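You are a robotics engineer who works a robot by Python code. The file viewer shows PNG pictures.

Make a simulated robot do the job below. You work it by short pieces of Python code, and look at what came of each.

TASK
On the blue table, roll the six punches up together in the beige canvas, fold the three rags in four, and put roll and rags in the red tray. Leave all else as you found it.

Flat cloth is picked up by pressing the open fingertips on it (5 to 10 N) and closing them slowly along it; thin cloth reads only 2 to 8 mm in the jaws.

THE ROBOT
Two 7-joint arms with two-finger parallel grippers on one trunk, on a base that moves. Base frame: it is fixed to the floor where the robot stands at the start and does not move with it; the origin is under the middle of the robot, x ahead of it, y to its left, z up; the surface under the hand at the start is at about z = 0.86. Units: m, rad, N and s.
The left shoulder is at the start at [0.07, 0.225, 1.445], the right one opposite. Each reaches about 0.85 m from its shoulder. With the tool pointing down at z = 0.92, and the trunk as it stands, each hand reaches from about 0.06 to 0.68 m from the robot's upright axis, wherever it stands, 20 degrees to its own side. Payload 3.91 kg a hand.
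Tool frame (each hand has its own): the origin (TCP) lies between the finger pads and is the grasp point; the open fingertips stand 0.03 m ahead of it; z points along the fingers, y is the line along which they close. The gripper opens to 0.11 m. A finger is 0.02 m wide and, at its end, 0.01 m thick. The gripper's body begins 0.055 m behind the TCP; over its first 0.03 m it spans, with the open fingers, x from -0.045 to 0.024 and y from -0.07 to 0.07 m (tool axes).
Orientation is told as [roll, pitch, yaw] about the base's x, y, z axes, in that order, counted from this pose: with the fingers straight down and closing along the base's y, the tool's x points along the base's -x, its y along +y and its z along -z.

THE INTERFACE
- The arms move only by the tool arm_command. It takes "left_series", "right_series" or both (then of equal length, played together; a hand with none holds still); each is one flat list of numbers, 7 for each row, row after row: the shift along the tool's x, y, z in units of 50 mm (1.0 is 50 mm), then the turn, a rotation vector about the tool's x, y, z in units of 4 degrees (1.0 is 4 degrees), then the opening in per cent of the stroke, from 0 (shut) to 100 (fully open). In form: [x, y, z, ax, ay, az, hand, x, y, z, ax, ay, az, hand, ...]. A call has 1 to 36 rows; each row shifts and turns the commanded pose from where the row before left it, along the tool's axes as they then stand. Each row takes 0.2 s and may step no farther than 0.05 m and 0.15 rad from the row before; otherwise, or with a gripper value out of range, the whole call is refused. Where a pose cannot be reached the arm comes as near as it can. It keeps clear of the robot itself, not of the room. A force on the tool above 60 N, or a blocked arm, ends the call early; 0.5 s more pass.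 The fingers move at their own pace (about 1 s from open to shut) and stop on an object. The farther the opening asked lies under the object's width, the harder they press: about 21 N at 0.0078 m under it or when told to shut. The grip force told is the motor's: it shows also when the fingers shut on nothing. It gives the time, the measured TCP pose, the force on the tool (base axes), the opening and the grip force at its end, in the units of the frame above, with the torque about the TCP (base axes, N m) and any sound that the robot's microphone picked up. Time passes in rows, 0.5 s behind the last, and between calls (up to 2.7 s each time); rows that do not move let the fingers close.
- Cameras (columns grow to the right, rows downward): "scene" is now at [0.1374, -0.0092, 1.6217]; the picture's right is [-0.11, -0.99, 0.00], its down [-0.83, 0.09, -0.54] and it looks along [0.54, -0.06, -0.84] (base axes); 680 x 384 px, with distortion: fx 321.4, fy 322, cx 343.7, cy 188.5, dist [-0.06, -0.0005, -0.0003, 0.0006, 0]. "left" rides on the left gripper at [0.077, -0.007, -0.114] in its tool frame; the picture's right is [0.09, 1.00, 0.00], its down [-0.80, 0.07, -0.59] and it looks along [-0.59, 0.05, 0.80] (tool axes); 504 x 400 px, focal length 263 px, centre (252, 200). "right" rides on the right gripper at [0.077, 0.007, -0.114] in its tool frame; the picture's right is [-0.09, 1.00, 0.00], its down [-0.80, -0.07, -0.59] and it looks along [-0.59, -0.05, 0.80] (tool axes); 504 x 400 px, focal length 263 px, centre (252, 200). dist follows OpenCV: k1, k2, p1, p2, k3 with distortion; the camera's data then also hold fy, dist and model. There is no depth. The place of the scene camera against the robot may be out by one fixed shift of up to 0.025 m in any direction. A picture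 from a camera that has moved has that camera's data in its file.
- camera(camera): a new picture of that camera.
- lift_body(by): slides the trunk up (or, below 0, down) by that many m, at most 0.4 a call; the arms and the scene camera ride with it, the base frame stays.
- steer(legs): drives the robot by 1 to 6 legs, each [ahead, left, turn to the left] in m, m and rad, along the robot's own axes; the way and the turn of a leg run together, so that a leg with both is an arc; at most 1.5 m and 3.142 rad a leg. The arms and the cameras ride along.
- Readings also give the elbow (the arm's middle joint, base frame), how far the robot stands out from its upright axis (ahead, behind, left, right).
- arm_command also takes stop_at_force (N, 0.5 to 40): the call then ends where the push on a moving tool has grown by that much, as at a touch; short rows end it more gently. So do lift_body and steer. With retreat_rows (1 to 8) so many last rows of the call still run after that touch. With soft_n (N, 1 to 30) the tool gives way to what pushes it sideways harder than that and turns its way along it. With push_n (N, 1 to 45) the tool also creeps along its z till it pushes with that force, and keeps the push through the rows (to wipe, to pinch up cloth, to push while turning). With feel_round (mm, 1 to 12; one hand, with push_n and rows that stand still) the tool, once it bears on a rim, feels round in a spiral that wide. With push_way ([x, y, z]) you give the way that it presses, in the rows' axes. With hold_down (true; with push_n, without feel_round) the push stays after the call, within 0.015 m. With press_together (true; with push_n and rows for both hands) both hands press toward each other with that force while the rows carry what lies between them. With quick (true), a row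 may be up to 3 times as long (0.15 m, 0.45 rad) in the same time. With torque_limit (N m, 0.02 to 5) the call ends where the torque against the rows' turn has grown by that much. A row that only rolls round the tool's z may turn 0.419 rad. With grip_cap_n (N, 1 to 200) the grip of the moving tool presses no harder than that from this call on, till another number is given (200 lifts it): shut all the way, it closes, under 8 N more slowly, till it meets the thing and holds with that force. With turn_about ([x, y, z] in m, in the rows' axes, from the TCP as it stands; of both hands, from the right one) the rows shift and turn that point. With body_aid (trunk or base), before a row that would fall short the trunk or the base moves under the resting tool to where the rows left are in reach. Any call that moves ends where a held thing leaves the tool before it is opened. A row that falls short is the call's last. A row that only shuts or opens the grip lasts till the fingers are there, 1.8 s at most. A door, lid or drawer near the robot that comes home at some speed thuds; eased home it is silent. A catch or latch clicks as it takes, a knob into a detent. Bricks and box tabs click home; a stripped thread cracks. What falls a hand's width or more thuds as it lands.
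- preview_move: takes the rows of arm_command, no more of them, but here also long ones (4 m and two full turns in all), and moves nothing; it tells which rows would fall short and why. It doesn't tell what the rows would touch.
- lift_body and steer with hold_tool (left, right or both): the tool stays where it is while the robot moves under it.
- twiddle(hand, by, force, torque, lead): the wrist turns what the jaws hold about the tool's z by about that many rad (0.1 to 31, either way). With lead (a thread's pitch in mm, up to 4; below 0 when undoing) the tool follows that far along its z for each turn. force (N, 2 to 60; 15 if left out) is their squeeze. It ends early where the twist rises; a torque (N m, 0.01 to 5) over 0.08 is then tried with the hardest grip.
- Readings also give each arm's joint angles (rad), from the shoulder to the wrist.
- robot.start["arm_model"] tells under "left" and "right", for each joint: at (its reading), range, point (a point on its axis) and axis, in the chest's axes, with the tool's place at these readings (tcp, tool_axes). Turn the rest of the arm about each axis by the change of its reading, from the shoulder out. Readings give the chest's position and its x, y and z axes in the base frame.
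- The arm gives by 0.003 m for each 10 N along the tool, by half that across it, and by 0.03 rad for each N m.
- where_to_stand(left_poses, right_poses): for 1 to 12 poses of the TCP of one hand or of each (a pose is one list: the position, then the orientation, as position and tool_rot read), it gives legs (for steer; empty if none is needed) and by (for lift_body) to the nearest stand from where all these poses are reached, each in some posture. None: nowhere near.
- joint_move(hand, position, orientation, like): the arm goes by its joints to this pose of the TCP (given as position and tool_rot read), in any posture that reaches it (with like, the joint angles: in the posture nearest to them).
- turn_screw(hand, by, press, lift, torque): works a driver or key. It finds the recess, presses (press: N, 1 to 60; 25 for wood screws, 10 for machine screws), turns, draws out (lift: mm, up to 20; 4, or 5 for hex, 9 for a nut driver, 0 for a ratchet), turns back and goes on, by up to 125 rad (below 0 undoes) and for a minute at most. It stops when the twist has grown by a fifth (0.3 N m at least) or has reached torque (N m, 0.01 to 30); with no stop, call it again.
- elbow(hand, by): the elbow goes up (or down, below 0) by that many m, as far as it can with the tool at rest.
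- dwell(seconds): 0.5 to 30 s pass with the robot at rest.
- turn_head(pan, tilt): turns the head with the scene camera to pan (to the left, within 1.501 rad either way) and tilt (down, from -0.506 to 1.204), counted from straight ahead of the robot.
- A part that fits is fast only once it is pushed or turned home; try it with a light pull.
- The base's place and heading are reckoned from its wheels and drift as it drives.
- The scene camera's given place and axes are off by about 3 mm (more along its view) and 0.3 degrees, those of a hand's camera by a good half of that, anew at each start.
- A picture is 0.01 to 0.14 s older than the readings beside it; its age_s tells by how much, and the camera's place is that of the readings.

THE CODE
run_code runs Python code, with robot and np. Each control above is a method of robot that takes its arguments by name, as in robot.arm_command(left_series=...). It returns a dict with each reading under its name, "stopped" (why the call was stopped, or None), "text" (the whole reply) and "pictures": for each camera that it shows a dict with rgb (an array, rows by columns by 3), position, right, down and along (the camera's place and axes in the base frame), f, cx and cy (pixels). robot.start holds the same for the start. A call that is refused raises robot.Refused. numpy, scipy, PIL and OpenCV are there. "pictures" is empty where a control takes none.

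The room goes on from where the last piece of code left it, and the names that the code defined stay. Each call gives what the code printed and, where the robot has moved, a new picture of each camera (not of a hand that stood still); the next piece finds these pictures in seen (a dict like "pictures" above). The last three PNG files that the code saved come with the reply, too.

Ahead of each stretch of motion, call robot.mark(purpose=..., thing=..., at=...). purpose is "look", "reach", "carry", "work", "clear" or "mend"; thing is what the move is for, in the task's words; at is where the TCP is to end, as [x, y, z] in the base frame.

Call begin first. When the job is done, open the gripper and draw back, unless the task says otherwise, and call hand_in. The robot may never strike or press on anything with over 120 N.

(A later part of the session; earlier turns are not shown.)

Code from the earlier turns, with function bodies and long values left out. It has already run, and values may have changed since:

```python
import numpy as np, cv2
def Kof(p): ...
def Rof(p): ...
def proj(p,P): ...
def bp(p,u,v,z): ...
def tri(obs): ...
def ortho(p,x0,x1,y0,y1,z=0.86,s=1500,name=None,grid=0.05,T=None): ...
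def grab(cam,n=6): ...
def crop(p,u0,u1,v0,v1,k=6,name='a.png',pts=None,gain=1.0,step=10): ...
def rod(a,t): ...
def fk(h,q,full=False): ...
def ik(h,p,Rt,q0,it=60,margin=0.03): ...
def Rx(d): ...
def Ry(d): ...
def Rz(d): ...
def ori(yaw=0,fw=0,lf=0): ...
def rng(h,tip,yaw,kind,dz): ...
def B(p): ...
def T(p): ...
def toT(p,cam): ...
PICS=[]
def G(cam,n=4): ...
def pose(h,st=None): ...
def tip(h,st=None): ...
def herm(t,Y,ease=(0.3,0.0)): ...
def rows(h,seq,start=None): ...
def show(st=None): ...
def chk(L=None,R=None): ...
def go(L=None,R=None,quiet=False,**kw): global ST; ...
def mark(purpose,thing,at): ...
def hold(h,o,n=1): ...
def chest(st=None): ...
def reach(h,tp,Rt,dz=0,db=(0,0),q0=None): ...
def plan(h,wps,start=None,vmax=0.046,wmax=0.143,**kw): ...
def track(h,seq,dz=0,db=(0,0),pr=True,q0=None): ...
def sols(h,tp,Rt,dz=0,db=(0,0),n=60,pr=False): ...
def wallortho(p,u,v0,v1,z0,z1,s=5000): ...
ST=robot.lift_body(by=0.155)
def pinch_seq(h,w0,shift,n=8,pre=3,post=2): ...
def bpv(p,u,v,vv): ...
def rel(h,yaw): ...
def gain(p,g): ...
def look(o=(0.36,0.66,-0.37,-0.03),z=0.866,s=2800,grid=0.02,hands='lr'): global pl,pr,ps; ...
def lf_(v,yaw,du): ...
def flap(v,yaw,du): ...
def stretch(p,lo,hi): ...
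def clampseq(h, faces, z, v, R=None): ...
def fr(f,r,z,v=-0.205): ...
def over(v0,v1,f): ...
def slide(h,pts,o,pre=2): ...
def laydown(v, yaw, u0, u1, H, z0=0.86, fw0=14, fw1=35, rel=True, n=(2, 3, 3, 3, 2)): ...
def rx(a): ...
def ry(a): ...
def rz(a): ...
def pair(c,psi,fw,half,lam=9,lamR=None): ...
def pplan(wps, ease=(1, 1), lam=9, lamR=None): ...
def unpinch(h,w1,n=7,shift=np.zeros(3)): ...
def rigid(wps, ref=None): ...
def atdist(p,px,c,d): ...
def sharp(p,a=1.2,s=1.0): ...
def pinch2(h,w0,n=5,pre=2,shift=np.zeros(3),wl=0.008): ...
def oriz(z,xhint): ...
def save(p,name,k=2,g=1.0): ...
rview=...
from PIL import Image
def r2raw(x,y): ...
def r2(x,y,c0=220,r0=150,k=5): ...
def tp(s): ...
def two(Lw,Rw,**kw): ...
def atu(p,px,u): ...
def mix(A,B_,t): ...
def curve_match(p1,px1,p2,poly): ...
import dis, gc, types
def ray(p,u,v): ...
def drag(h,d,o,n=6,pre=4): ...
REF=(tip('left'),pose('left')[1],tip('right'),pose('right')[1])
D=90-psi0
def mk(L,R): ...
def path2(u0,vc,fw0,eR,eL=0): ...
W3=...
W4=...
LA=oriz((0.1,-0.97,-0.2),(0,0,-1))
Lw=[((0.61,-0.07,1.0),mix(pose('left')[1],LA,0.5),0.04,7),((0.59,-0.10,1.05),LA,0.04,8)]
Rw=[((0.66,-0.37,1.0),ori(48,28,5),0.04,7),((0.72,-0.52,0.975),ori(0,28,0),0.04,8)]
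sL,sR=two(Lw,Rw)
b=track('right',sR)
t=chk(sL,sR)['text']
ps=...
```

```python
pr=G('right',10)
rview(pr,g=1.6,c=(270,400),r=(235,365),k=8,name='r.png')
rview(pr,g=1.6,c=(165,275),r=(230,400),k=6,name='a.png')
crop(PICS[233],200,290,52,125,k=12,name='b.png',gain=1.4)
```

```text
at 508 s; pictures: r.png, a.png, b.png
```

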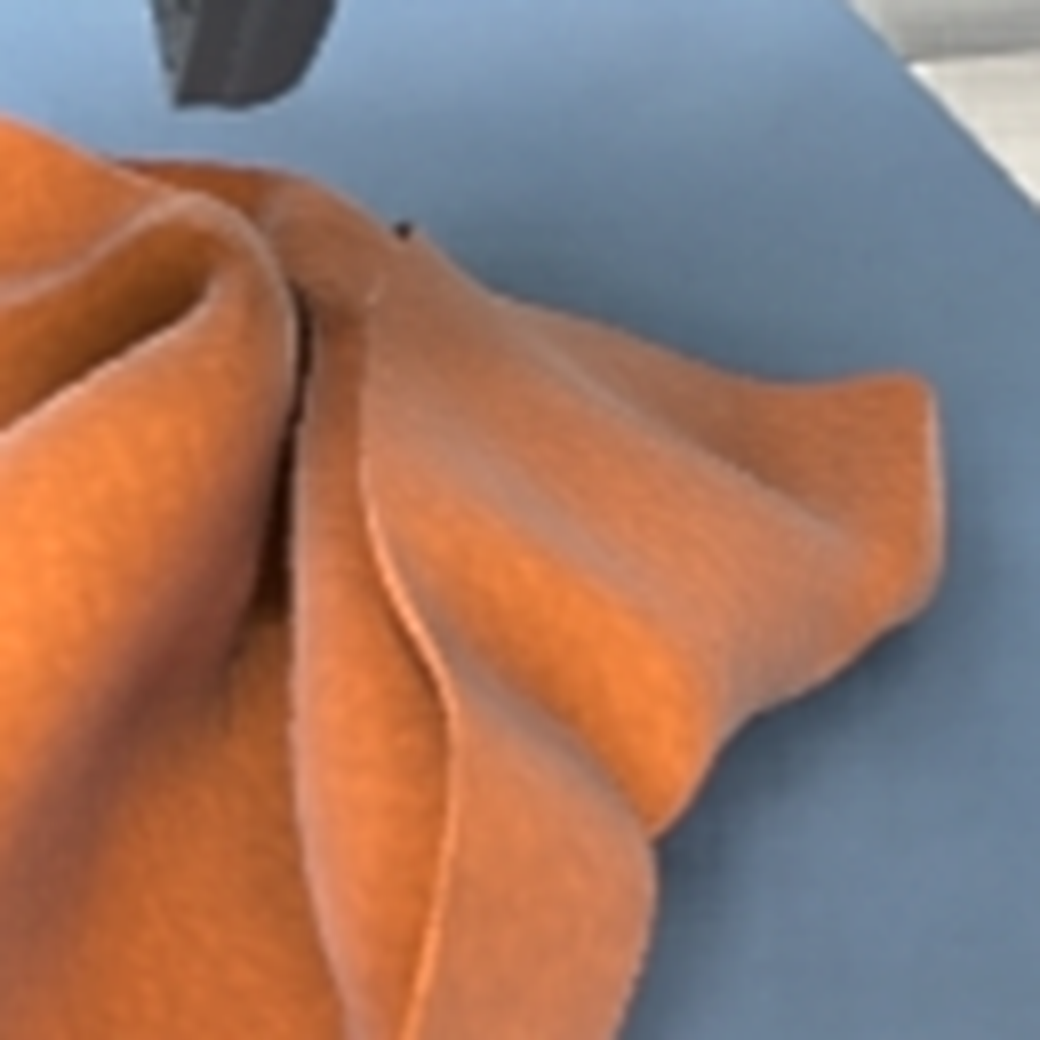

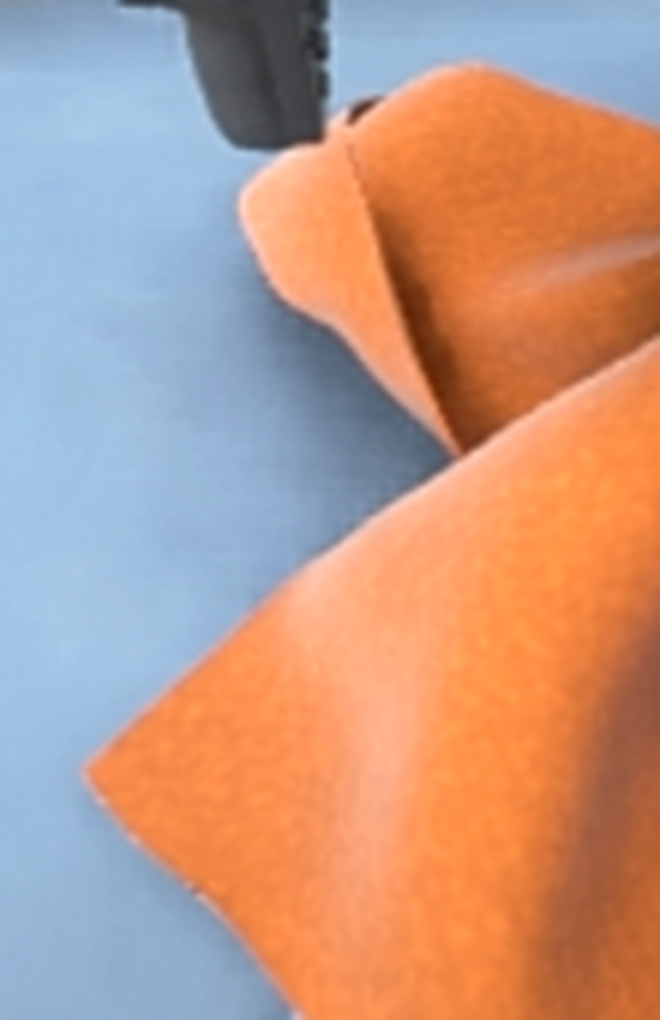

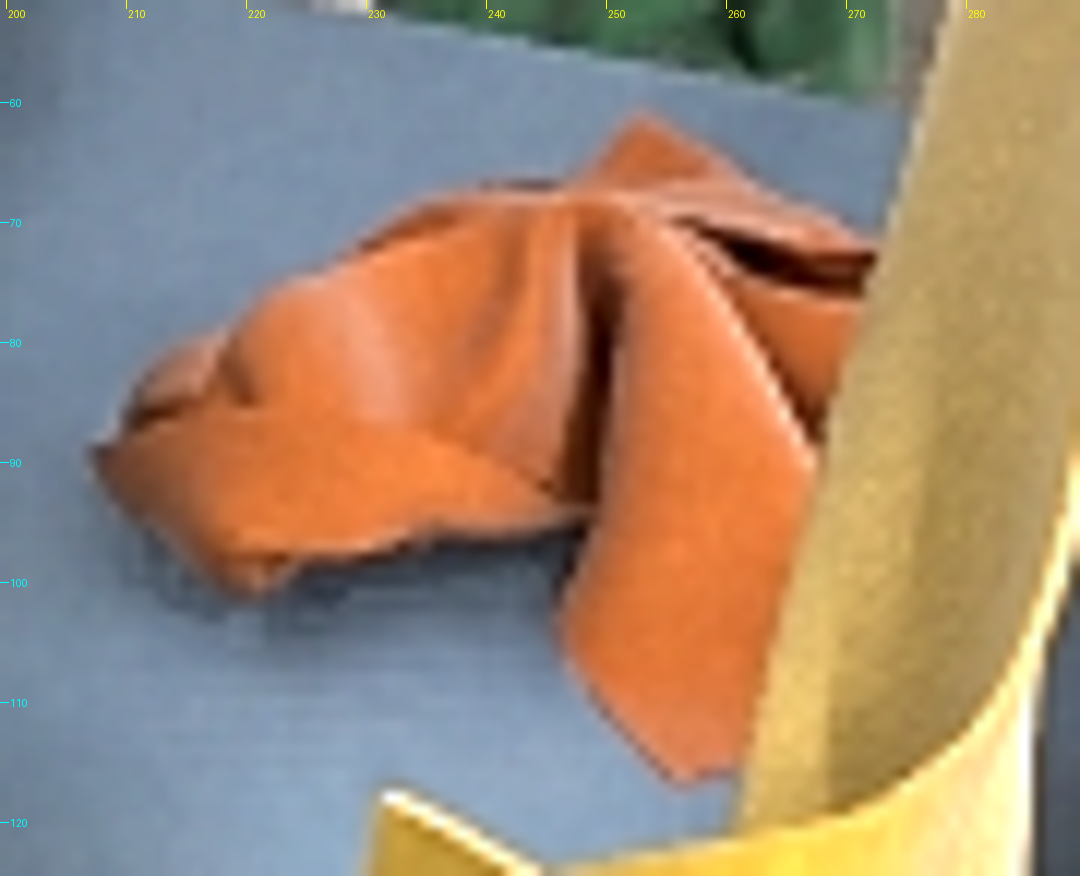

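```python
def ra(x,y): return r2(x,y,165,230,6)
tipc=bp(pr,*ra(83,770),0.862); e1=bp(pr,*ra(200,895),0.863); e2=bp(pr,*ra(280,590),0.864); print(tipc.round(4),e1.round(4),e2.round(4))
ps=G('scene',6); print(bp(ps,406.5,209,0.862).round(4))
d1=(e1-tipc)[:2]; d2=(e2-tipc)[:2]; a1,a2=[np.degrees(np.arctan2(d[1],d[0])) for d in (d1,d2)]; print(a1,a2)
ad=(a1+a2)/2; cen=tipc+0.036*np.array((np.cos(np.radians(ad)),np.sin(np.radians(ad)),0)); print(ad,cen)
for yaw in (ad+180,ad):
    Rm=ori(yaw,0,0); print(yaw,Rm[:,0].round(2))
    s=plan('right',[((cen[0],cen[1],0.90),Rm,0.036,10),((cen[0],cen[1],0.862),Rm,0.036,3)]); _=track('right',s); t=chk(None,s)
```

```text
[ 0.7248 -0.4568  0.862 ] [ 0.7061 -0.4744  0.863 ] [ 0.748  -0.4822  0.864 ]
[ 0.7281 -0.4614  0.862 ]
-136.66911850316805 -47.561578736328364
-92.1153486197482 [ 0.7234416  -0.49280482  0.862     ]
87.8846513802518 [-0.04 -1.    0.  ]
right min J6 -1.13 max err 0.0 last [ 0.73  0.21 -0.52  0.58 -0.95 -0.96 -0.4   0.03]
right 18 rows; max step 0.015 m 0.143 rad
every row is in reach
-92.1153486197482 [0.04 1.   0.  ]
right min J6 -1.51 max err 0.3 last [ 0.48 -0.04 -0.01  0.86  0.13 -1.33  1.51  0.01]
right 19 rows; max step 0.015 m 0.138 rad
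every row is in reach
at 508 s; pictures: scene
```

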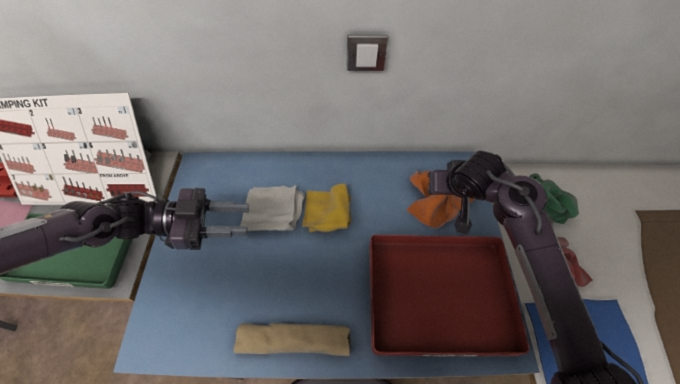

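```python
Rm=ori(-92,0,0); pc=np.array((0.7235,-0.4925,0.869))
sR=plan('right',[((0.72,-0.49,0.915),ori(-80,6,0),0.035,11),(pc,Rm,0.035,4)]); b=track('right',sR); t=chk(None,sR)['text']
if 'short' not in t and b[:,5].min()>-1.58:
    mark('reach','corner of the orange rag',pc)
    go(None,sR)
    pr=G('right',6); crop(pr,160,340,60,235,k=5,name='r.png',gain=1.4)
```

```text
right min J6 -1.44 max err 0.0 last [ 0.47 -0.04 -0.02  0.89  0.13 -1.35  1.52  0.01]
right 16 rows; max step 0.014 m 0.135 rad
every row is in reach
left tip [ 0.5914 -0.1005  1.0501] z [ 0.104 -0.974 -0.201] x [-0.025  0.2   -0.98 ] open 0.0396 gf 0.0 F [-3.3 -3.1 -2. ] q [ 0.81  1.15 -1.59  1.47 -0.13  1.04  0.69]
right tip [ 0.7233 -0.4923  0.8688] z [-0.004  0.    -1.   ] x [ 0.035  0.999 -0.   ] open 0.0345 gf 0.0 F [0.7 0.6 0.8] q [ 0.45 -0.05 -0.02  0.91  0.16 -1.36  1.48]
t 511.8 stopped None chest [ 0.158 -0.286  1.444] {"right joints allow a turn about the tool's z of": [2.269, -6.283], 'stops so far': 2}
at 512 s; pictures: scene, right, r.png
```

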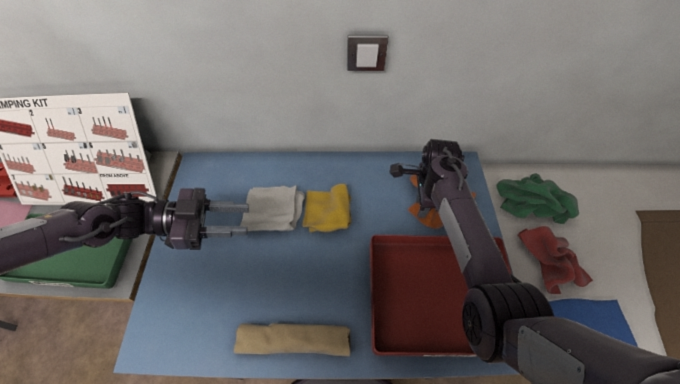

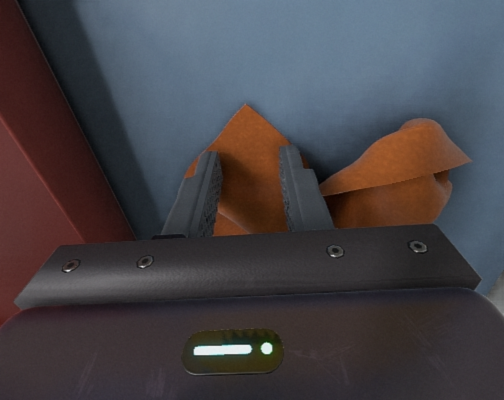

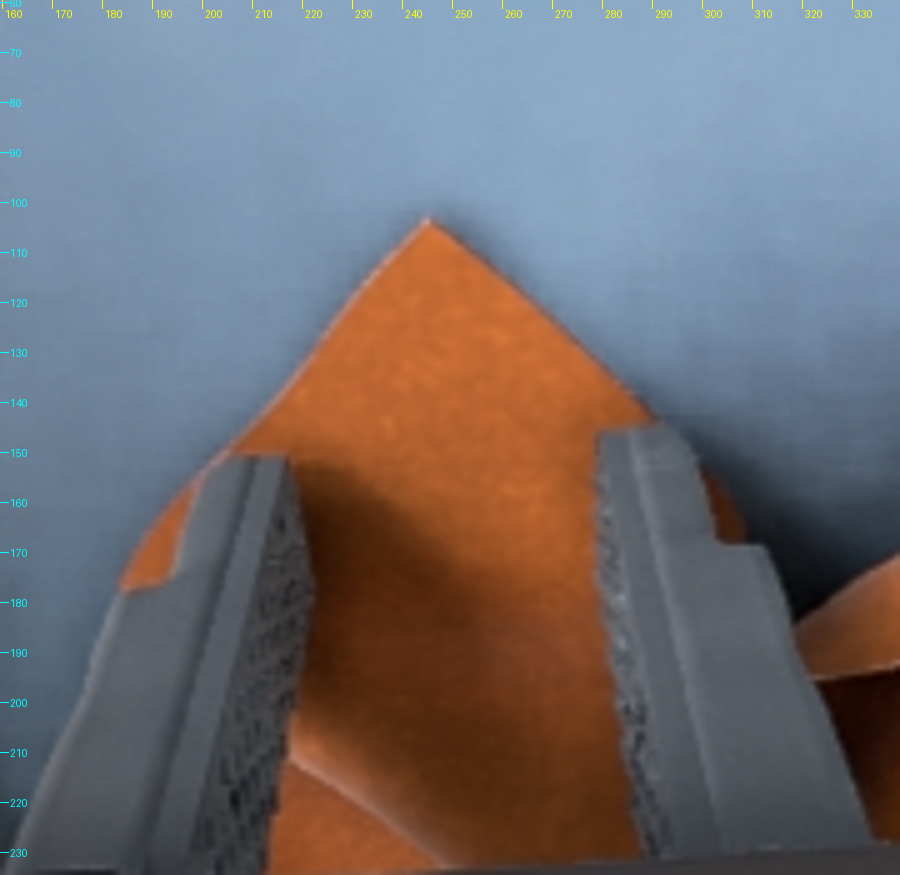

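```python
s=pinch2('right',0.035,n=6,pre=5); s=[(p+np.array((0.0005,-0.003,0)),R_,o) for p,R_,o in s]
mark('work','pinch the corner of the orange rag',(0.724,-0.495,0.862))
go(None,s,push_n=9)
pr=G('right',6); crop(pr,160,340,60,235,k=5,name='r.png',gain=1.4)
```

```text
left tip [ 0.5906 -0.1004  1.0504] z [ 0.103 -0.974 -0.201] x [-0.024  0.2   -0.98 ] open 0.0396 gf 0.0 F [-3.6 -2.3 -3.5] q [ 0.82  1.15 -1.59  1.46 -0.13  1.04  0.69]
right tip [ 0.7253 -0.4956  0.8614] z [ 0.005 -0.003 -1.   ] x [ 0.035  0.999 -0.003] open 0.0023 gf 13.8 F [-0.1  1.4  9.7] q [ 0.47 -0.04 -0.01  0.86  0.16 -1.33  1.48]
t 515.2 stopped None chest [ 0.156 -0.286  1.444] {'left_mean force': [-1.91, -3.97, -2.54], 'right_mean force': [-0.82, 0.96, 7.8], "right joints allow a turn about the tool's z of": [3.84, -6.283], 'stops so far': 2}
at 515 s; pictures: scene, right, r.png
```

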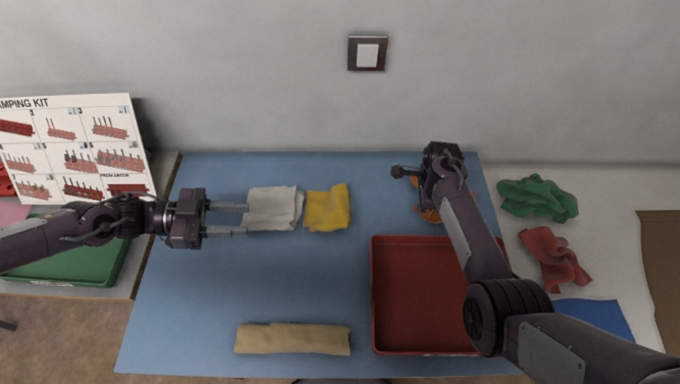

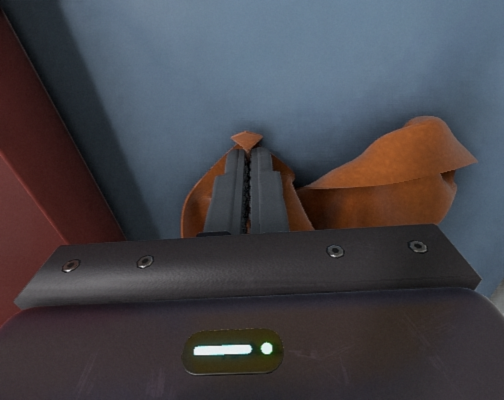

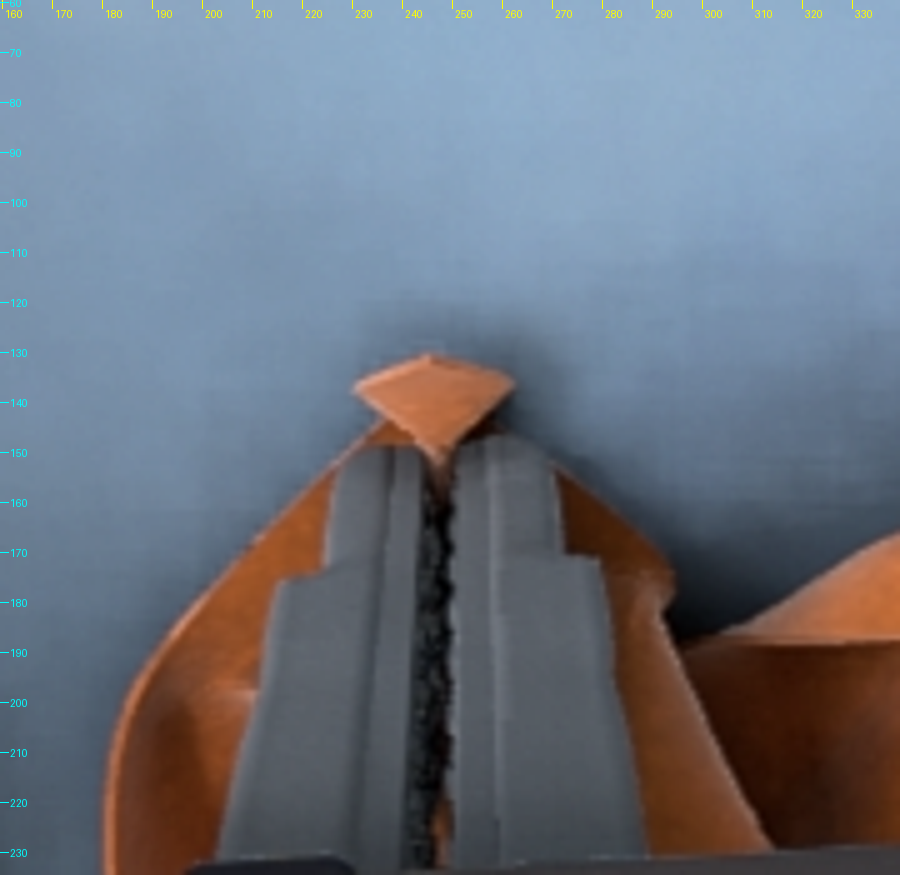

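```python
RO=ori(-92,22,30)
Rw=[((0.735,-0.50,0.93),ori(-92,8,6),0.0,4),((0.745,-0.51,1.09),ori(-92,20,20),0.0,7),((0.72,-0.46,1.24),ori(-92,24,28),0.0,6),((0.64,-0.36,1.285),RO,0.0,7)]
sR=plan('right',Rw); b=track('right',sR); print(b[:,5].round(2)); t=chk(None,sR)['text']
if 'short' not in t and b[:,5].min()>-1.55:
    mark('carry','orange rag, lifted by a corner',(0.64,-0.36,1.285))
    go(None,sR)
    _=G('scene',10); ps=G('scene',6); pl=G('left',6); pr=G('right',4)
    crop(ps,320,440,80,250,k=6,name='s.png',gain=1.4); rview(pl,name='l.png',g=1.6,c=(150,400),r=(150,400),k=4)
```

```text
right min J6 -1.64 max err 81.6 last [-0.   -0.37 -0.24  2.32  0.32 -1.64  1.57 81.37]
[-1.34 -1.37 -1.4  -1.43 -1.46 -1.5  -1.53 -1.57 -1.61 -1.64 -1.64 -1.64 -1.64 -1.64 -1.64 -1.64 -1.64 -1.64 -1.64 -1.64 -1.64 -1.64 -1.64 -1.64]
right 24 rows; max step 0.031 m 0.050 rad
right hand would fall short: row 10, 11, 12, 13, 14, 15, 16, 17, 18, 19, 20, 21, 22, 23, 24 (row 10: the arm would meet the robot's body; short by 0.006 m and 0.017 rad; another posture of the arm reaches the last pose; with body_aid the robot looks for a place from which the rows are in reach)
at 515 s; pictures: scene
```

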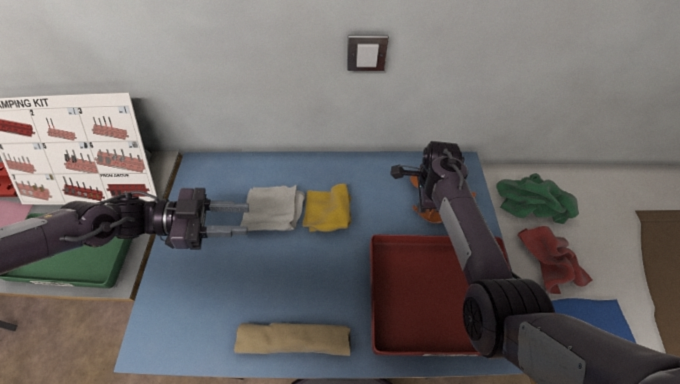

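```python
R0=pose('right')[1]
for zz,end in [((0.6,0.75,-0.25),(0.66,-0.36,1.27)),((0.8,0.5,-0.3),(0.68,-0.36,1.27)),((0.45,0.87,-0.2),(0.64,-0.36,1.27))]:
    RO=oriz(zz,(0,0,1))
    Rw=[((0.735,-0.50,0.93),mix(R0,RO,0.2),0.0,4),((0.745,-0.50,1.09),mix(R0,RO,0.65),0.0,7),((0.73,-0.45,1.23),mix(R0,RO,0.92),0.0,6),(end,RO,0.0,7)]
    sR=plan('right',Rw); b=track('right',sR); t=chk(None,sR)['text']
```

```text
right min J6 -1.64 max err 205.2 last [  1.26  -0.37   1.45   0.92   1.44  -1.64  -0.01 205.2 ]
right 32 rows; max step 0.027 m 0.135 rad
right hand would fall short: row 15, 16, 17, 18, 19, 22, 23, 24, 25, 26, 27, 28, 29, 30, 31, 32 (row 15: the arm is stretched; short by 0.018 m and 0.087 rad; no clear posture reaches the last pose from here; it does with the base 0.1 m ahead and 0.0 to the left; it does with the tool turned by [0.07, -0.017, -0.262] rad about the base axes; with body_aid the robot looks for a place from which the rows are in reach)
right min J6 -1.53 max err 109.7 last [-0.22 -0.37 -0.06  2.33 -0.49 -0.96  2.97 35.7 ]
right 31 rows; max step 0.028 m 0.141 rad
right hand would fall short: row 17, 18, 20, 21, 22, 23, 24, 25, 26, 27, 28, 29, 30, 31 (row 17: the arm would meet the robot's body; short by 0.008 m and 0.035 rad; another posture of the arm reaches the last pose; with body_aid the robot looks for a place from which the rows are in reach)
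right min J6 -1.64 max err 216.7 last [  1.07   0.07   2.03   0.06  -1.44  -1.64   2.47 216.74]
right 32 rows; max step 0.027 m 0.139 rad
right hand would fall short: row 14, 15, 16, 17, 18, 19, 22, 23, 24, 25, 26, 27, 28, 29, 30, 31, 32 (row 14: the arm is stretched; short by 0.009 m and 0.052 rad; no clear posture reaches the last pose from here; it does with the base 0.071 m ahead and -0.071 to the left; it does with the tool turned by [0.105, -0.017, -0.506] rad about the base axes; with body_aid the robot looks for a place from which the rows are in reach)
at 515 s; pictures: scene
```

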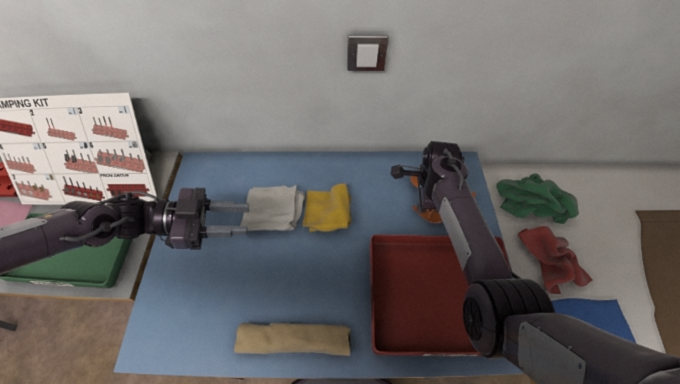

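```python
def used(fn):
    out=set()
    def rec(co):
        for ins in dis.get_instructions(co):
            if ins.opname=='LOAD_GLOBAL': out.add(ins.argval)
        for k in co.co_consts:
            if isinstance(k,types.CodeType): rec(k)
    rec(fn.__code__); return out
dep={}
for nm in ['B','G','Kof','Rof','T','_plan','bp','chest','chk','crop','fk','go','grab','herm','hold','ik','look','mark','ori','oriz','ortho','pinch2','plan','pose','proj','rigid','rows','rview','rx','ry','rz','show','tip','toT','track','tri','two','unpinch']:
    for g in used(globals()[nm]):
        if g in globals() and not callable(globals()[g]) and not isinstance(globals()[g],types.ModuleType): dep.setdefault(g,[]).append(nm)
print(dep)
R0=np.diag([-1.0,1.0,-1.0])
print(pose('right')[1].round(3), tip('right').round(4)); print(ori(0,0,0).round(2))
for g in dep:
    v=globals()[g]
    if isinstance(v,(float,int,np.ndarray)): print(g,np.round(v,3).tolist())
```

```text
{'TB': ['B', 'T', 'chest', 'pose'], 'PICS': ['G'], 'ST': ['G', 'chest', 'pose', 'show', 'toT', 'track'], 'OPEN': ['_plan', 'go', 'hold'], 'robot': ['chk', 'go', 'grab', 'mark'], '_M': ['fk', 'ik'], 'ps': ['look'], 'pl': ['look'], 'pr': ['look'], 'R0': ['ori', 'pose'], 'KN': ['show'], 'PHI': ['toT'], 'SH': ['toT']}
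[[ 0.035  0.999  0.005]
 [ 0.999 -0.035 -0.003]
 [-0.003  0.005 -1.   ]] [ 0.7253 -0.4956  0.8614]
[[-1.  0.  0.]
 [ 0.  1.  0.]
 [ 0.  0. -1.]]
TB [[0.939, -0.344, 0.0], [0.344, 0.939, 0.0], [0.0, 0.0, 1.0]]
R0 [[-1.0, 0.0, 0.0], [0.0, 1.0, 0.0], [0.0, 0.0, -1.0]]
PHI 20.1
SH [0.0, -0.006, -0.007]
at 515 s; pictures: none, as the robot has not moved
```

```python
Rs=pose('right')[1]
for zz,end in [((0.6,0.75,-0.25),(0.66,-0.36,1.27)),((0.8,0.5,-0.3),(0.68,-0.36,1.27)),((0.45,0.87,-0.2),(0.64,-0.36,1.27))]:
    RO=oriz(zz,(0,0,1))
    Rw=[((0.735,-0.50,0.93),mix(Rs,RO,0.2),0.0,4),((0.745,-0.50,1.09),mix(Rs,RO,0.65),0.0,7),((0.73,-0.45,1.23),mix(Rs,RO,0.92),0.0,6),(end,RO,0.0,7)]
    sR=plan('right',Rw); b=track('right',sR); t=chk(None,sR)['text']
```

```text
right min J6 -1.64 max err 205.2 last [  1.26  -0.37   1.45   0.92   1.44  -1.64  -0.01 205.2 ]
right 24 rows; max step 0.027 m 0.100 rad
right hand would fall short: row 10, 11, 12, 13, 14, 15, 16, 17, 18, 19, 20, 21, 22, 23, 24 (row 10: the arm would meet the robot's body; short by 0.022 m and 0.087 rad; another posture of the arm reaches the last pose; with body_aid the robot looks for a place from which the rows are in reach)
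right min J6 -1.53 max err 109.7 last [-0.22 -0.37 -0.06  2.33 -0.49 -0.96  2.97 35.7 ]
right 24 rows; max step 0.028 m 0.108 rad
right hand would fall short: row 10, 11, 12, 13, 14, 15, 16, 17, 18, 19, 20, 21, 22, 23, 24 (row 10: the arm would meet the robot's body; short by 0.022 m and 0.105 rad; another posture of the arm reaches the last pose; with body_aid the robot looks for a place from which the rows are in reach)
right min J6 -1.64 max err 216.7 last [  1.07   0.07   2.03   0.06  -1.44  -1.64   2.47 216.74]
right 24 rows; max step 0.027 m 0.099 rad
right hand would fall short: row 13, 14, 15, 17, 19, 21, 22, 23 (row 13: joint 3, 5 at its end (1 is at the shoulder); short by 0.009 m and 0.052 rad; another posture of the arm reaches the last pose; with body_aid the robot looks for a place from which the rows are in reach)
at 515 s; pictures: scene
```

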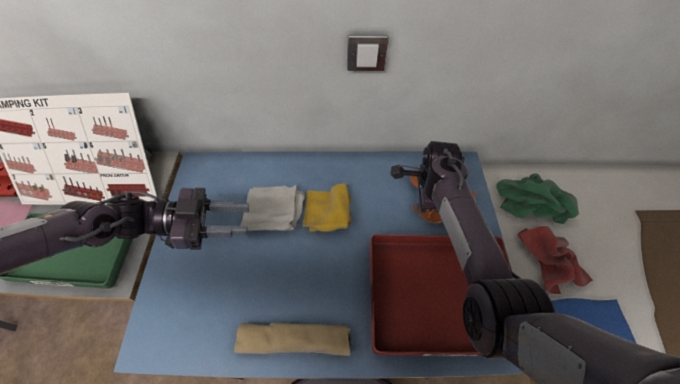

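```python
RO=oriz((0.2,0.8,-0.56),(0,0,1))
Rw=[((0.735,-0.50,0.96),ori(-55,12,0),0.0,6),((0.74,-0.51,1.10),ori(15,28,0),0.0,10),((0.725,-0.49,1.21),ori(85,30,10),0.0,10),((0.69,-0.44,1.265),ori(165,28,25),0.0,11),((0.63,-0.36,1.275),RO,0.0,11)]
sR=plan('right',Rw); b=track('right',sR); print(len(sR),b[::4,:7].round(1))
t=chk(None,sR[:36])['text']
t=chk(None,sR[1::2])['text']
```

```text
right min J6 -1.64 max err 182.0 last [ 0.61  0.74 -0.25  1.98 -1.44  0.07 -2.11  0.05]
50 [[ 0.4 -0.  -0.   0.9  0.1 -1.3  1.4]
 [ 0.3  0.  -0.   1.3 -0.1 -1.4  1.2]
 [ 0.3  0.1 -0.   1.5 -0.3 -1.5  0.9]
 [ 0.3  0.1  0.   1.7 -0.6 -1.5  0.6]
 [ 0.3 -0.1  0.2  1.8 -0.9 -1.6  0.3]
 [ 0.3 -0.1  0.1  1.9  0.  -1.6 -0.9]
 [ 0.3 -0.2  0.1  2.   0.  -1.6 -1.4]
 [ 0.2 -0.3  0.1  2.1  0.  -1.6 -1.9]
 [ 0.2 -0.4  0.2  2.1 -0.1 -1.6 -2.4]
 [ 0.2 -0.4  0.   2.2  0.2 -1.6 -3. ]
 [ 0.1 -0.4 -0.   2.3 -0.2 -1.6 -3. ]
 [ 0.  -0.4 -0.1  2.3 -0.6 -1.6 -3. ]
 [ 0.  -0.4 -0.2  2.3 -1.  -1.6 -3. ]]
right 36 rows; max step 0.019 m 0.128 rad
every row is in reach
right 25 rows; max step 0.036 m 0.269 rad
every row is in reach
at 515 s; pictures: scene
```

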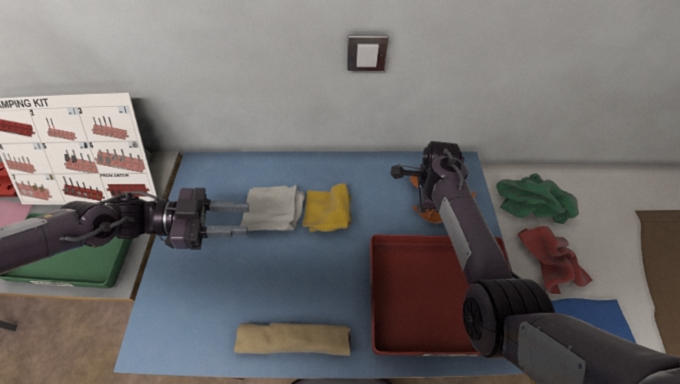

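```python
RO=oriz((0.25,0.8,-0.52),(0,0,1))
Rw=[((0.74,-0.50,0.96),ori(-55,20,0),0.0,6),((0.755,-0.51,1.10),ori(15,45,0),0.0,10),((0.745,-0.49,1.21),ori(85,52,10),0.0,10),((0.71,-0.44,1.265),ori(160,48,28),0.0,11),((0.63,-0.36,1.275),RO,0.0,11)]
sR=plan('right',Rw); b=track('right',sR); print(len(sR),b[::4,:8].round(1))
t=chk(None,sR[:36])['text']
t=chk(None,sR[1::2])['text']
```

```text
right min J6 -1.34 max err 0.3 last [ 0.67  1.01 -0.5   2.08 -1.07  0.18 -2.    0.01]
50 [[ 0.4 -0.  -0.   1.   0.1 -1.3  1.4  0. ]
 [ 0.2  0.  -0.1  1.4 -0.1 -1.3  1.2  0. ]
 [ 0.2  0.2 -0.2  1.6 -0.2 -1.3  1.   0. ]
 [ 0.2  0.4 -0.2  1.8 -0.4 -1.2  0.8  0. ]
 [ 0.2  0.5 -0.2  1.9 -0.6 -1.1  0.6  0. ]
 [ 0.2  0.6 -0.2  2.  -0.8 -1.   0.5  0. ]
 [ 0.3  0.7 -0.3  2.1 -0.9 -1.   0.3  0. ]
 [ 0.4  0.8 -0.3  2.1 -1.  -0.9  0.1  0. ]
 [ 0.5  0.9 -0.3  2.1 -1.1 -0.8 -0.2  0. ]
 [ 0.6  0.9 -0.4  2.2 -1.1 -0.7 -0.5  0.3]
 [ 0.4  1.  -0.3  2.2 -0.9 -0.4 -1.   0. ]
 [ 0.4  1.1 -0.3  2.2 -0.9 -0.1 -1.5  0. ]
 [ 0.6  1.  -0.5  2.1 -1.   0.2 -1.9  0. ]]
right 36 rows; max step 0.018 m 0.132 rad
every row is in reach
right 25 rows; max step 0.036 m 0.274 rad
every row is in reach
at 515 s; pictures: scene
```

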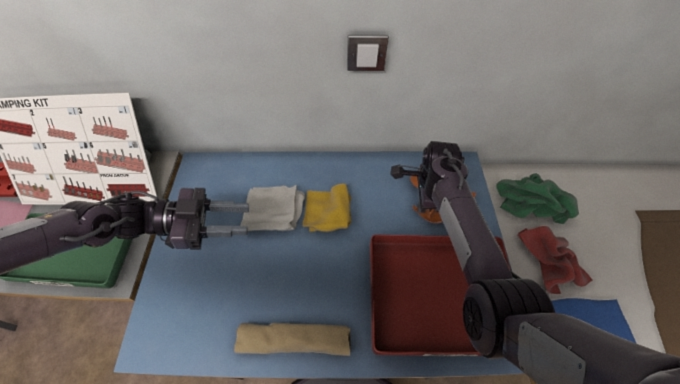

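```python
mark('carry','orange rag, lifted by a corner',(0.63,-0.36,1.275))
go(None,sR[:34],quiet=True); print(ST['stopped'],np.round(ST['right_joint angles'],2),ST['right_opening'])
if ST['stopped'] is None and ST['right_opening']>0.001: go(None,sR[34:])
_=G('scene',12); ps=G('scene',6); pl=G('left',6); pr=G('right',4)
crop(ps,320,440,80,250,k=6,name='s.png',gain=1.4); rview(pl,name='l.png',g=1.6,c=(150,400),r=(150,400),k=4)
```

```text
None [ 0.51  0.88 -0.34  2.17 -1.1  -0.72 -0.24] 0.0021
left tip [ 0.5916 -0.1009  1.05  ] z [ 0.104 -0.974 -0.202] x [-0.025  0.201 -0.979] open 0.0396 gf 0.1 F [-3.9 -2.5 -3.6] q [ 0.81  1.15 -1.59  1.46 -0.13  1.04  0.69]
right tip [ 0.6302 -0.3587  1.2749] z [ 0.252  0.81  -0.53 ] x [0.159 0.506 0.848] open 0.002 gf 13.9 F [ 3.  -0.3  3. ] q [ 0.67  1.02 -0.5   2.1  -1.07  0.18 -1.98]
t 526.1 stopped None chest [ 0.158 -0.287  1.444] {"right joints allow a turn about the tool's z of": [5.061, -1.047], 'stops so far': 2}
at 530 s; pictures: scene, right, s.png, l.png
```

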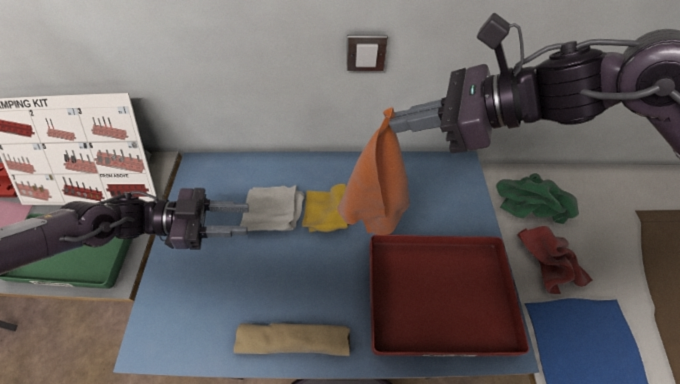

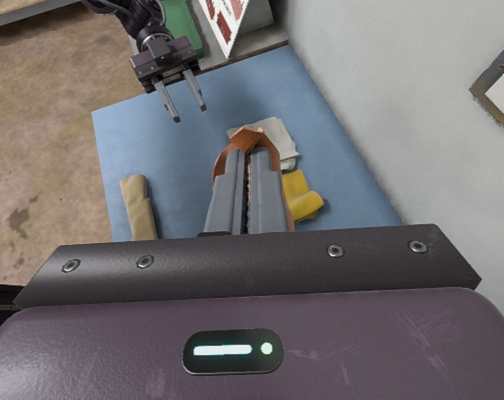

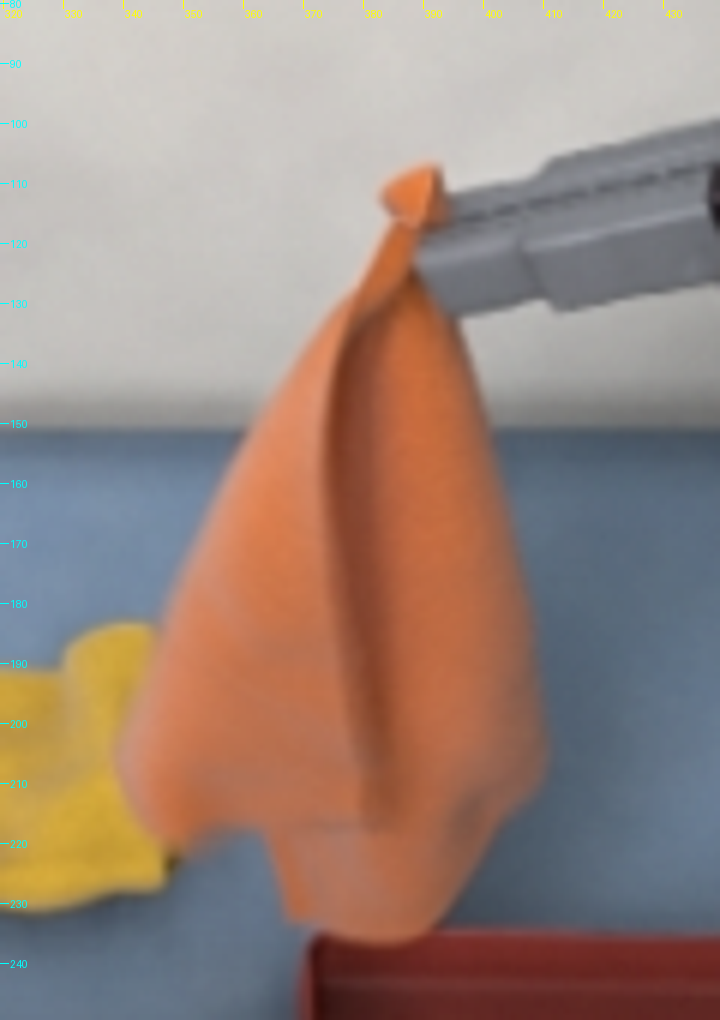

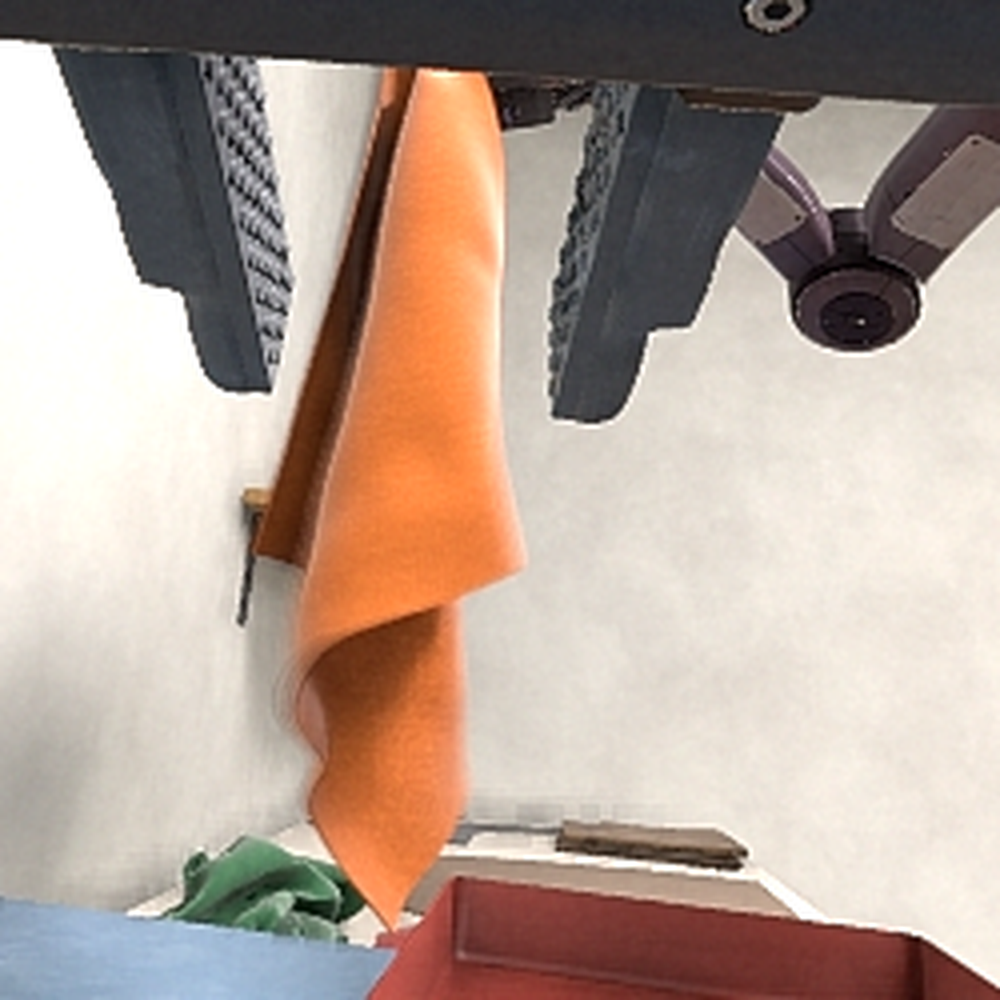

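```python
_=G('scene',12); ps=G('scene',6); pl=G('left',6)
crop(ps,330,420,160,245,k=11,name='s.png',gain=1.5); rview(pl,name='l.png',g=1.5,c=(200,300),r=(230,390),k=7)
```

```text
at 531 s; pictures: s.png, l.png
```

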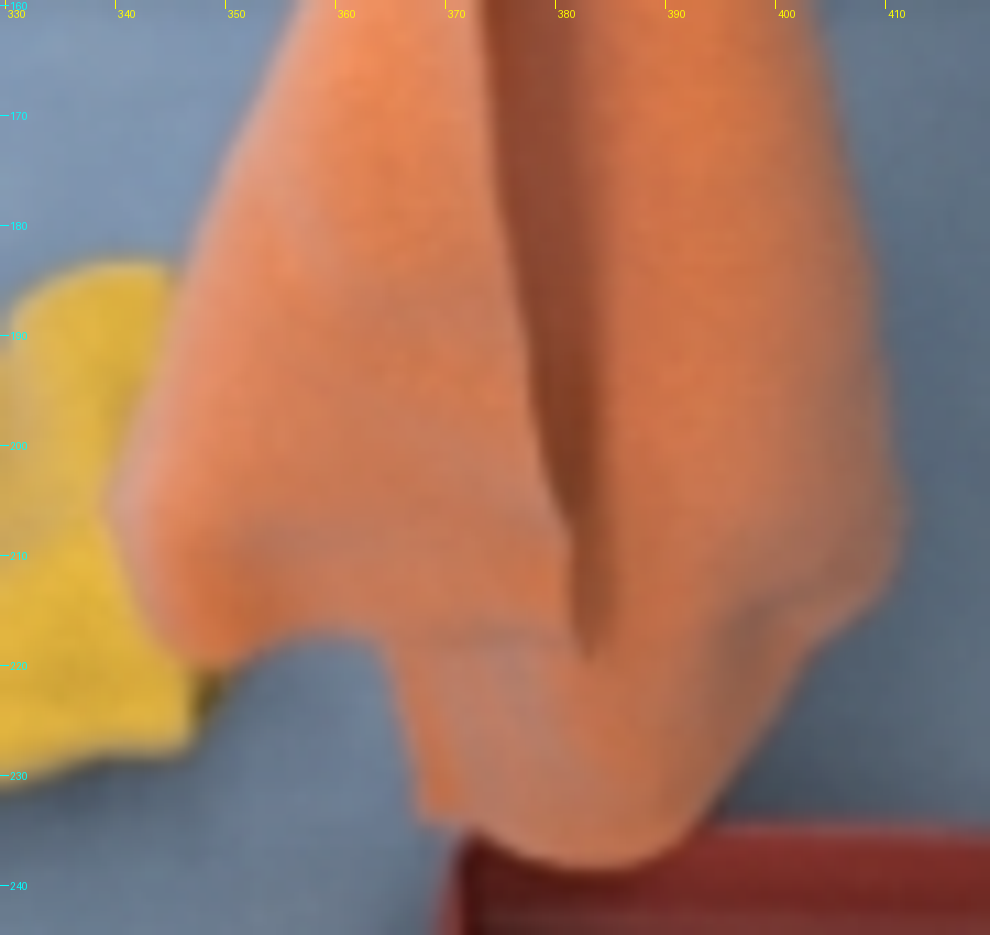

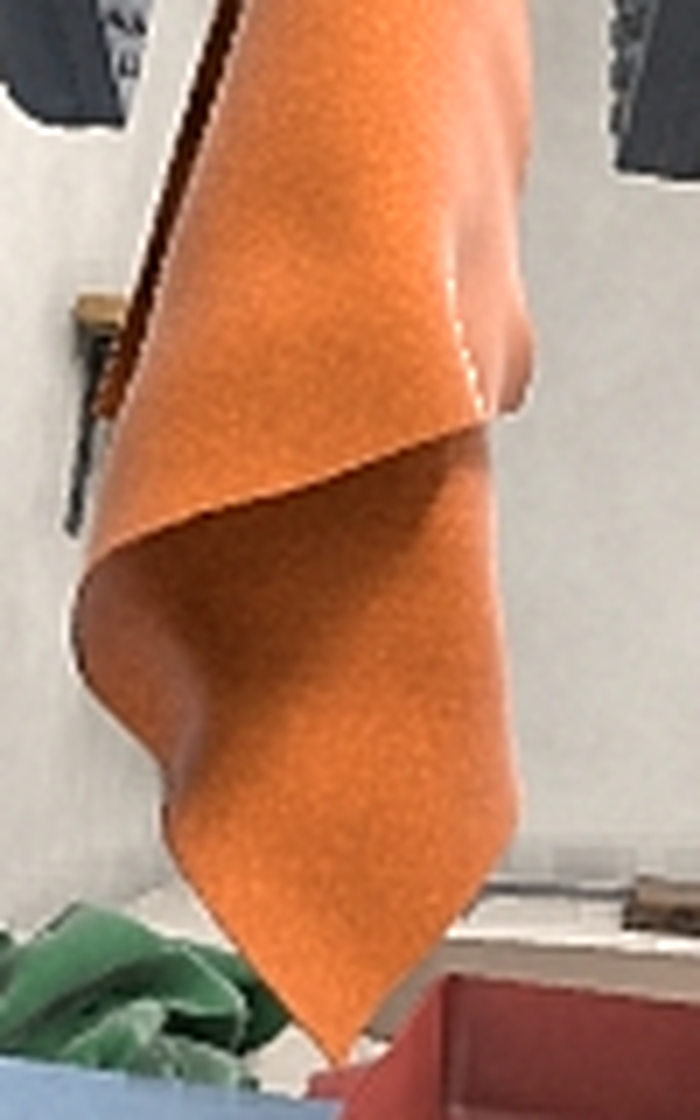

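```python
ST=robot.dwell(2.5)
ps=G('scene',5); pl=G('left',5)
crop(ps,330,420,160,245,k=11,name='s.png',gain=1.5); rview(pl,name='l.png',g=1.5,c=(200,300),r=(230,390),k=7)
```

```text
Traceback (most recent call last):
  File "code219", line 1, in <module>
    ST=robot.dwell(2.5)
TypeError: Robot.__getattr__.<locals>.call() takes 0 positional arguments but 1 was given
at 531 s; pictures: none, as the robot has not moved
```

```python
ST=robot.dwell(seconds=2.5)
ps=G('scene',5); pl=G('left',5)
crop(ps,330,420,160,245,k=11,name='s.png',gain=1.5); rview(pl,name='l.png',g=1.5,c=(200,300),r=(230,390),k=7)
```

```text
at 534 s; pictures: scene, s.png, l.png
```

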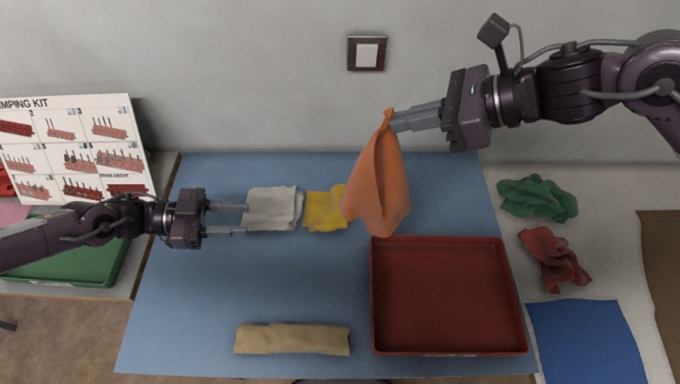

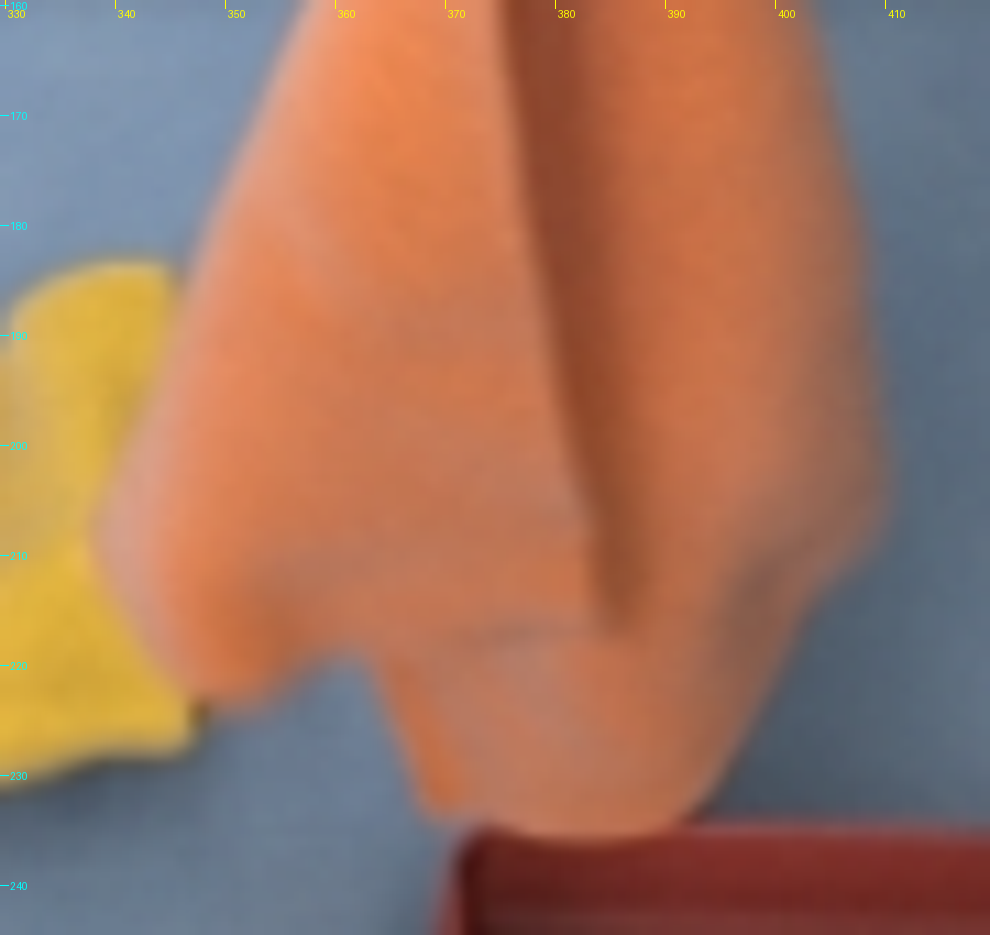

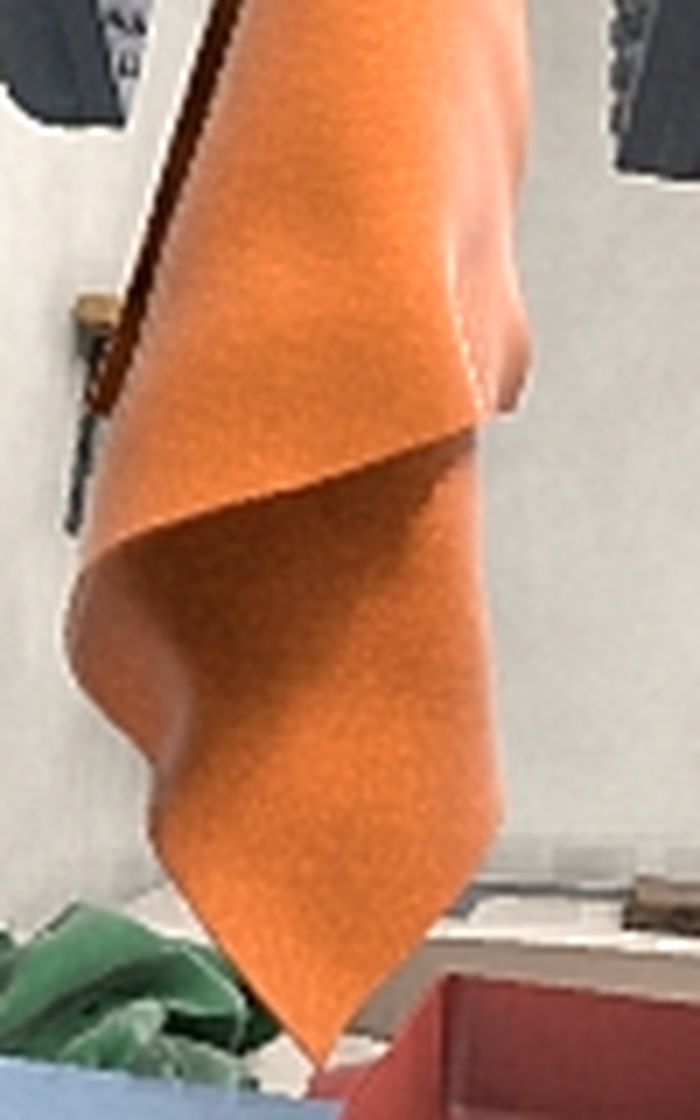

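```python
tR=tip('right')
def l7(x,y): return r2(x,y,200,230,7)
for nm,a,b in [('A corner',(385,217.5),(485,420)),('bottom',(369,234),(318,1070)),('fold',(350,224),(110,548))]:
    P,res=tri([(ps,*a),(pl,*l7(*b))]); print(nm,P.round(3),np.round(res,1).tolist(),np.linalg.norm(P-tR).round(3))
edge=[l7(*q) for q in [(485,420),(380,458),(290,487),(200,512),(110,548),(70,600)]]
for a in [(378,217),(370,218),(360,219)]:
    e,P,q=curve_match(ps,a,pl,edge); print(a,round(e,2),P.round(3))
for d in (0.21,0.225,0.24): print('B',d,atdist(pl,l7(92,415),tR,d) if False else '')
o=pl['position']; d_=ray(pl,*l7(92,415))
for t_ in (0.32,0.36,0.40,0.44): Q=o+d_*t_; print(Q.round(3),proj(ps,Q).round(),np.linalg.norm(Q-tR).round(3))
```

```text
A corner [ 0.599 -0.375  1.05 ] [[0.1, 0.5], [0.6, 0.4]] 0.228
bottom [ 0.62  -0.351  0.931] [[0.0, 0.2], [0.3, 0.2]] 0.344
fold [ 0.636 -0.3    1.003] [[-2.6, -11.1], [-16.5, -11.3]] 0.278
(378, 217) 0.1 [ 0.603 -0.361  1.045]
(370, 218) 0.0 [ 0.602 -0.345  1.044]
(360, 219) 0.1 [ 0.601 -0.325  1.041]
B 0.21 
B 0.225 
B 0.24 
[ 0.653 -0.253  1.033] [326. 199.] 0.265
[ 0.664 -0.292  1.036] [344. 194.] 0.25
[ 0.674 -0.33   1.04 ] [361. 189.] 0.241
[ 0.685 -0.369  1.043] [379. 184.] 0.238
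at 534 s; pictures: none, as the robot has not moved
```

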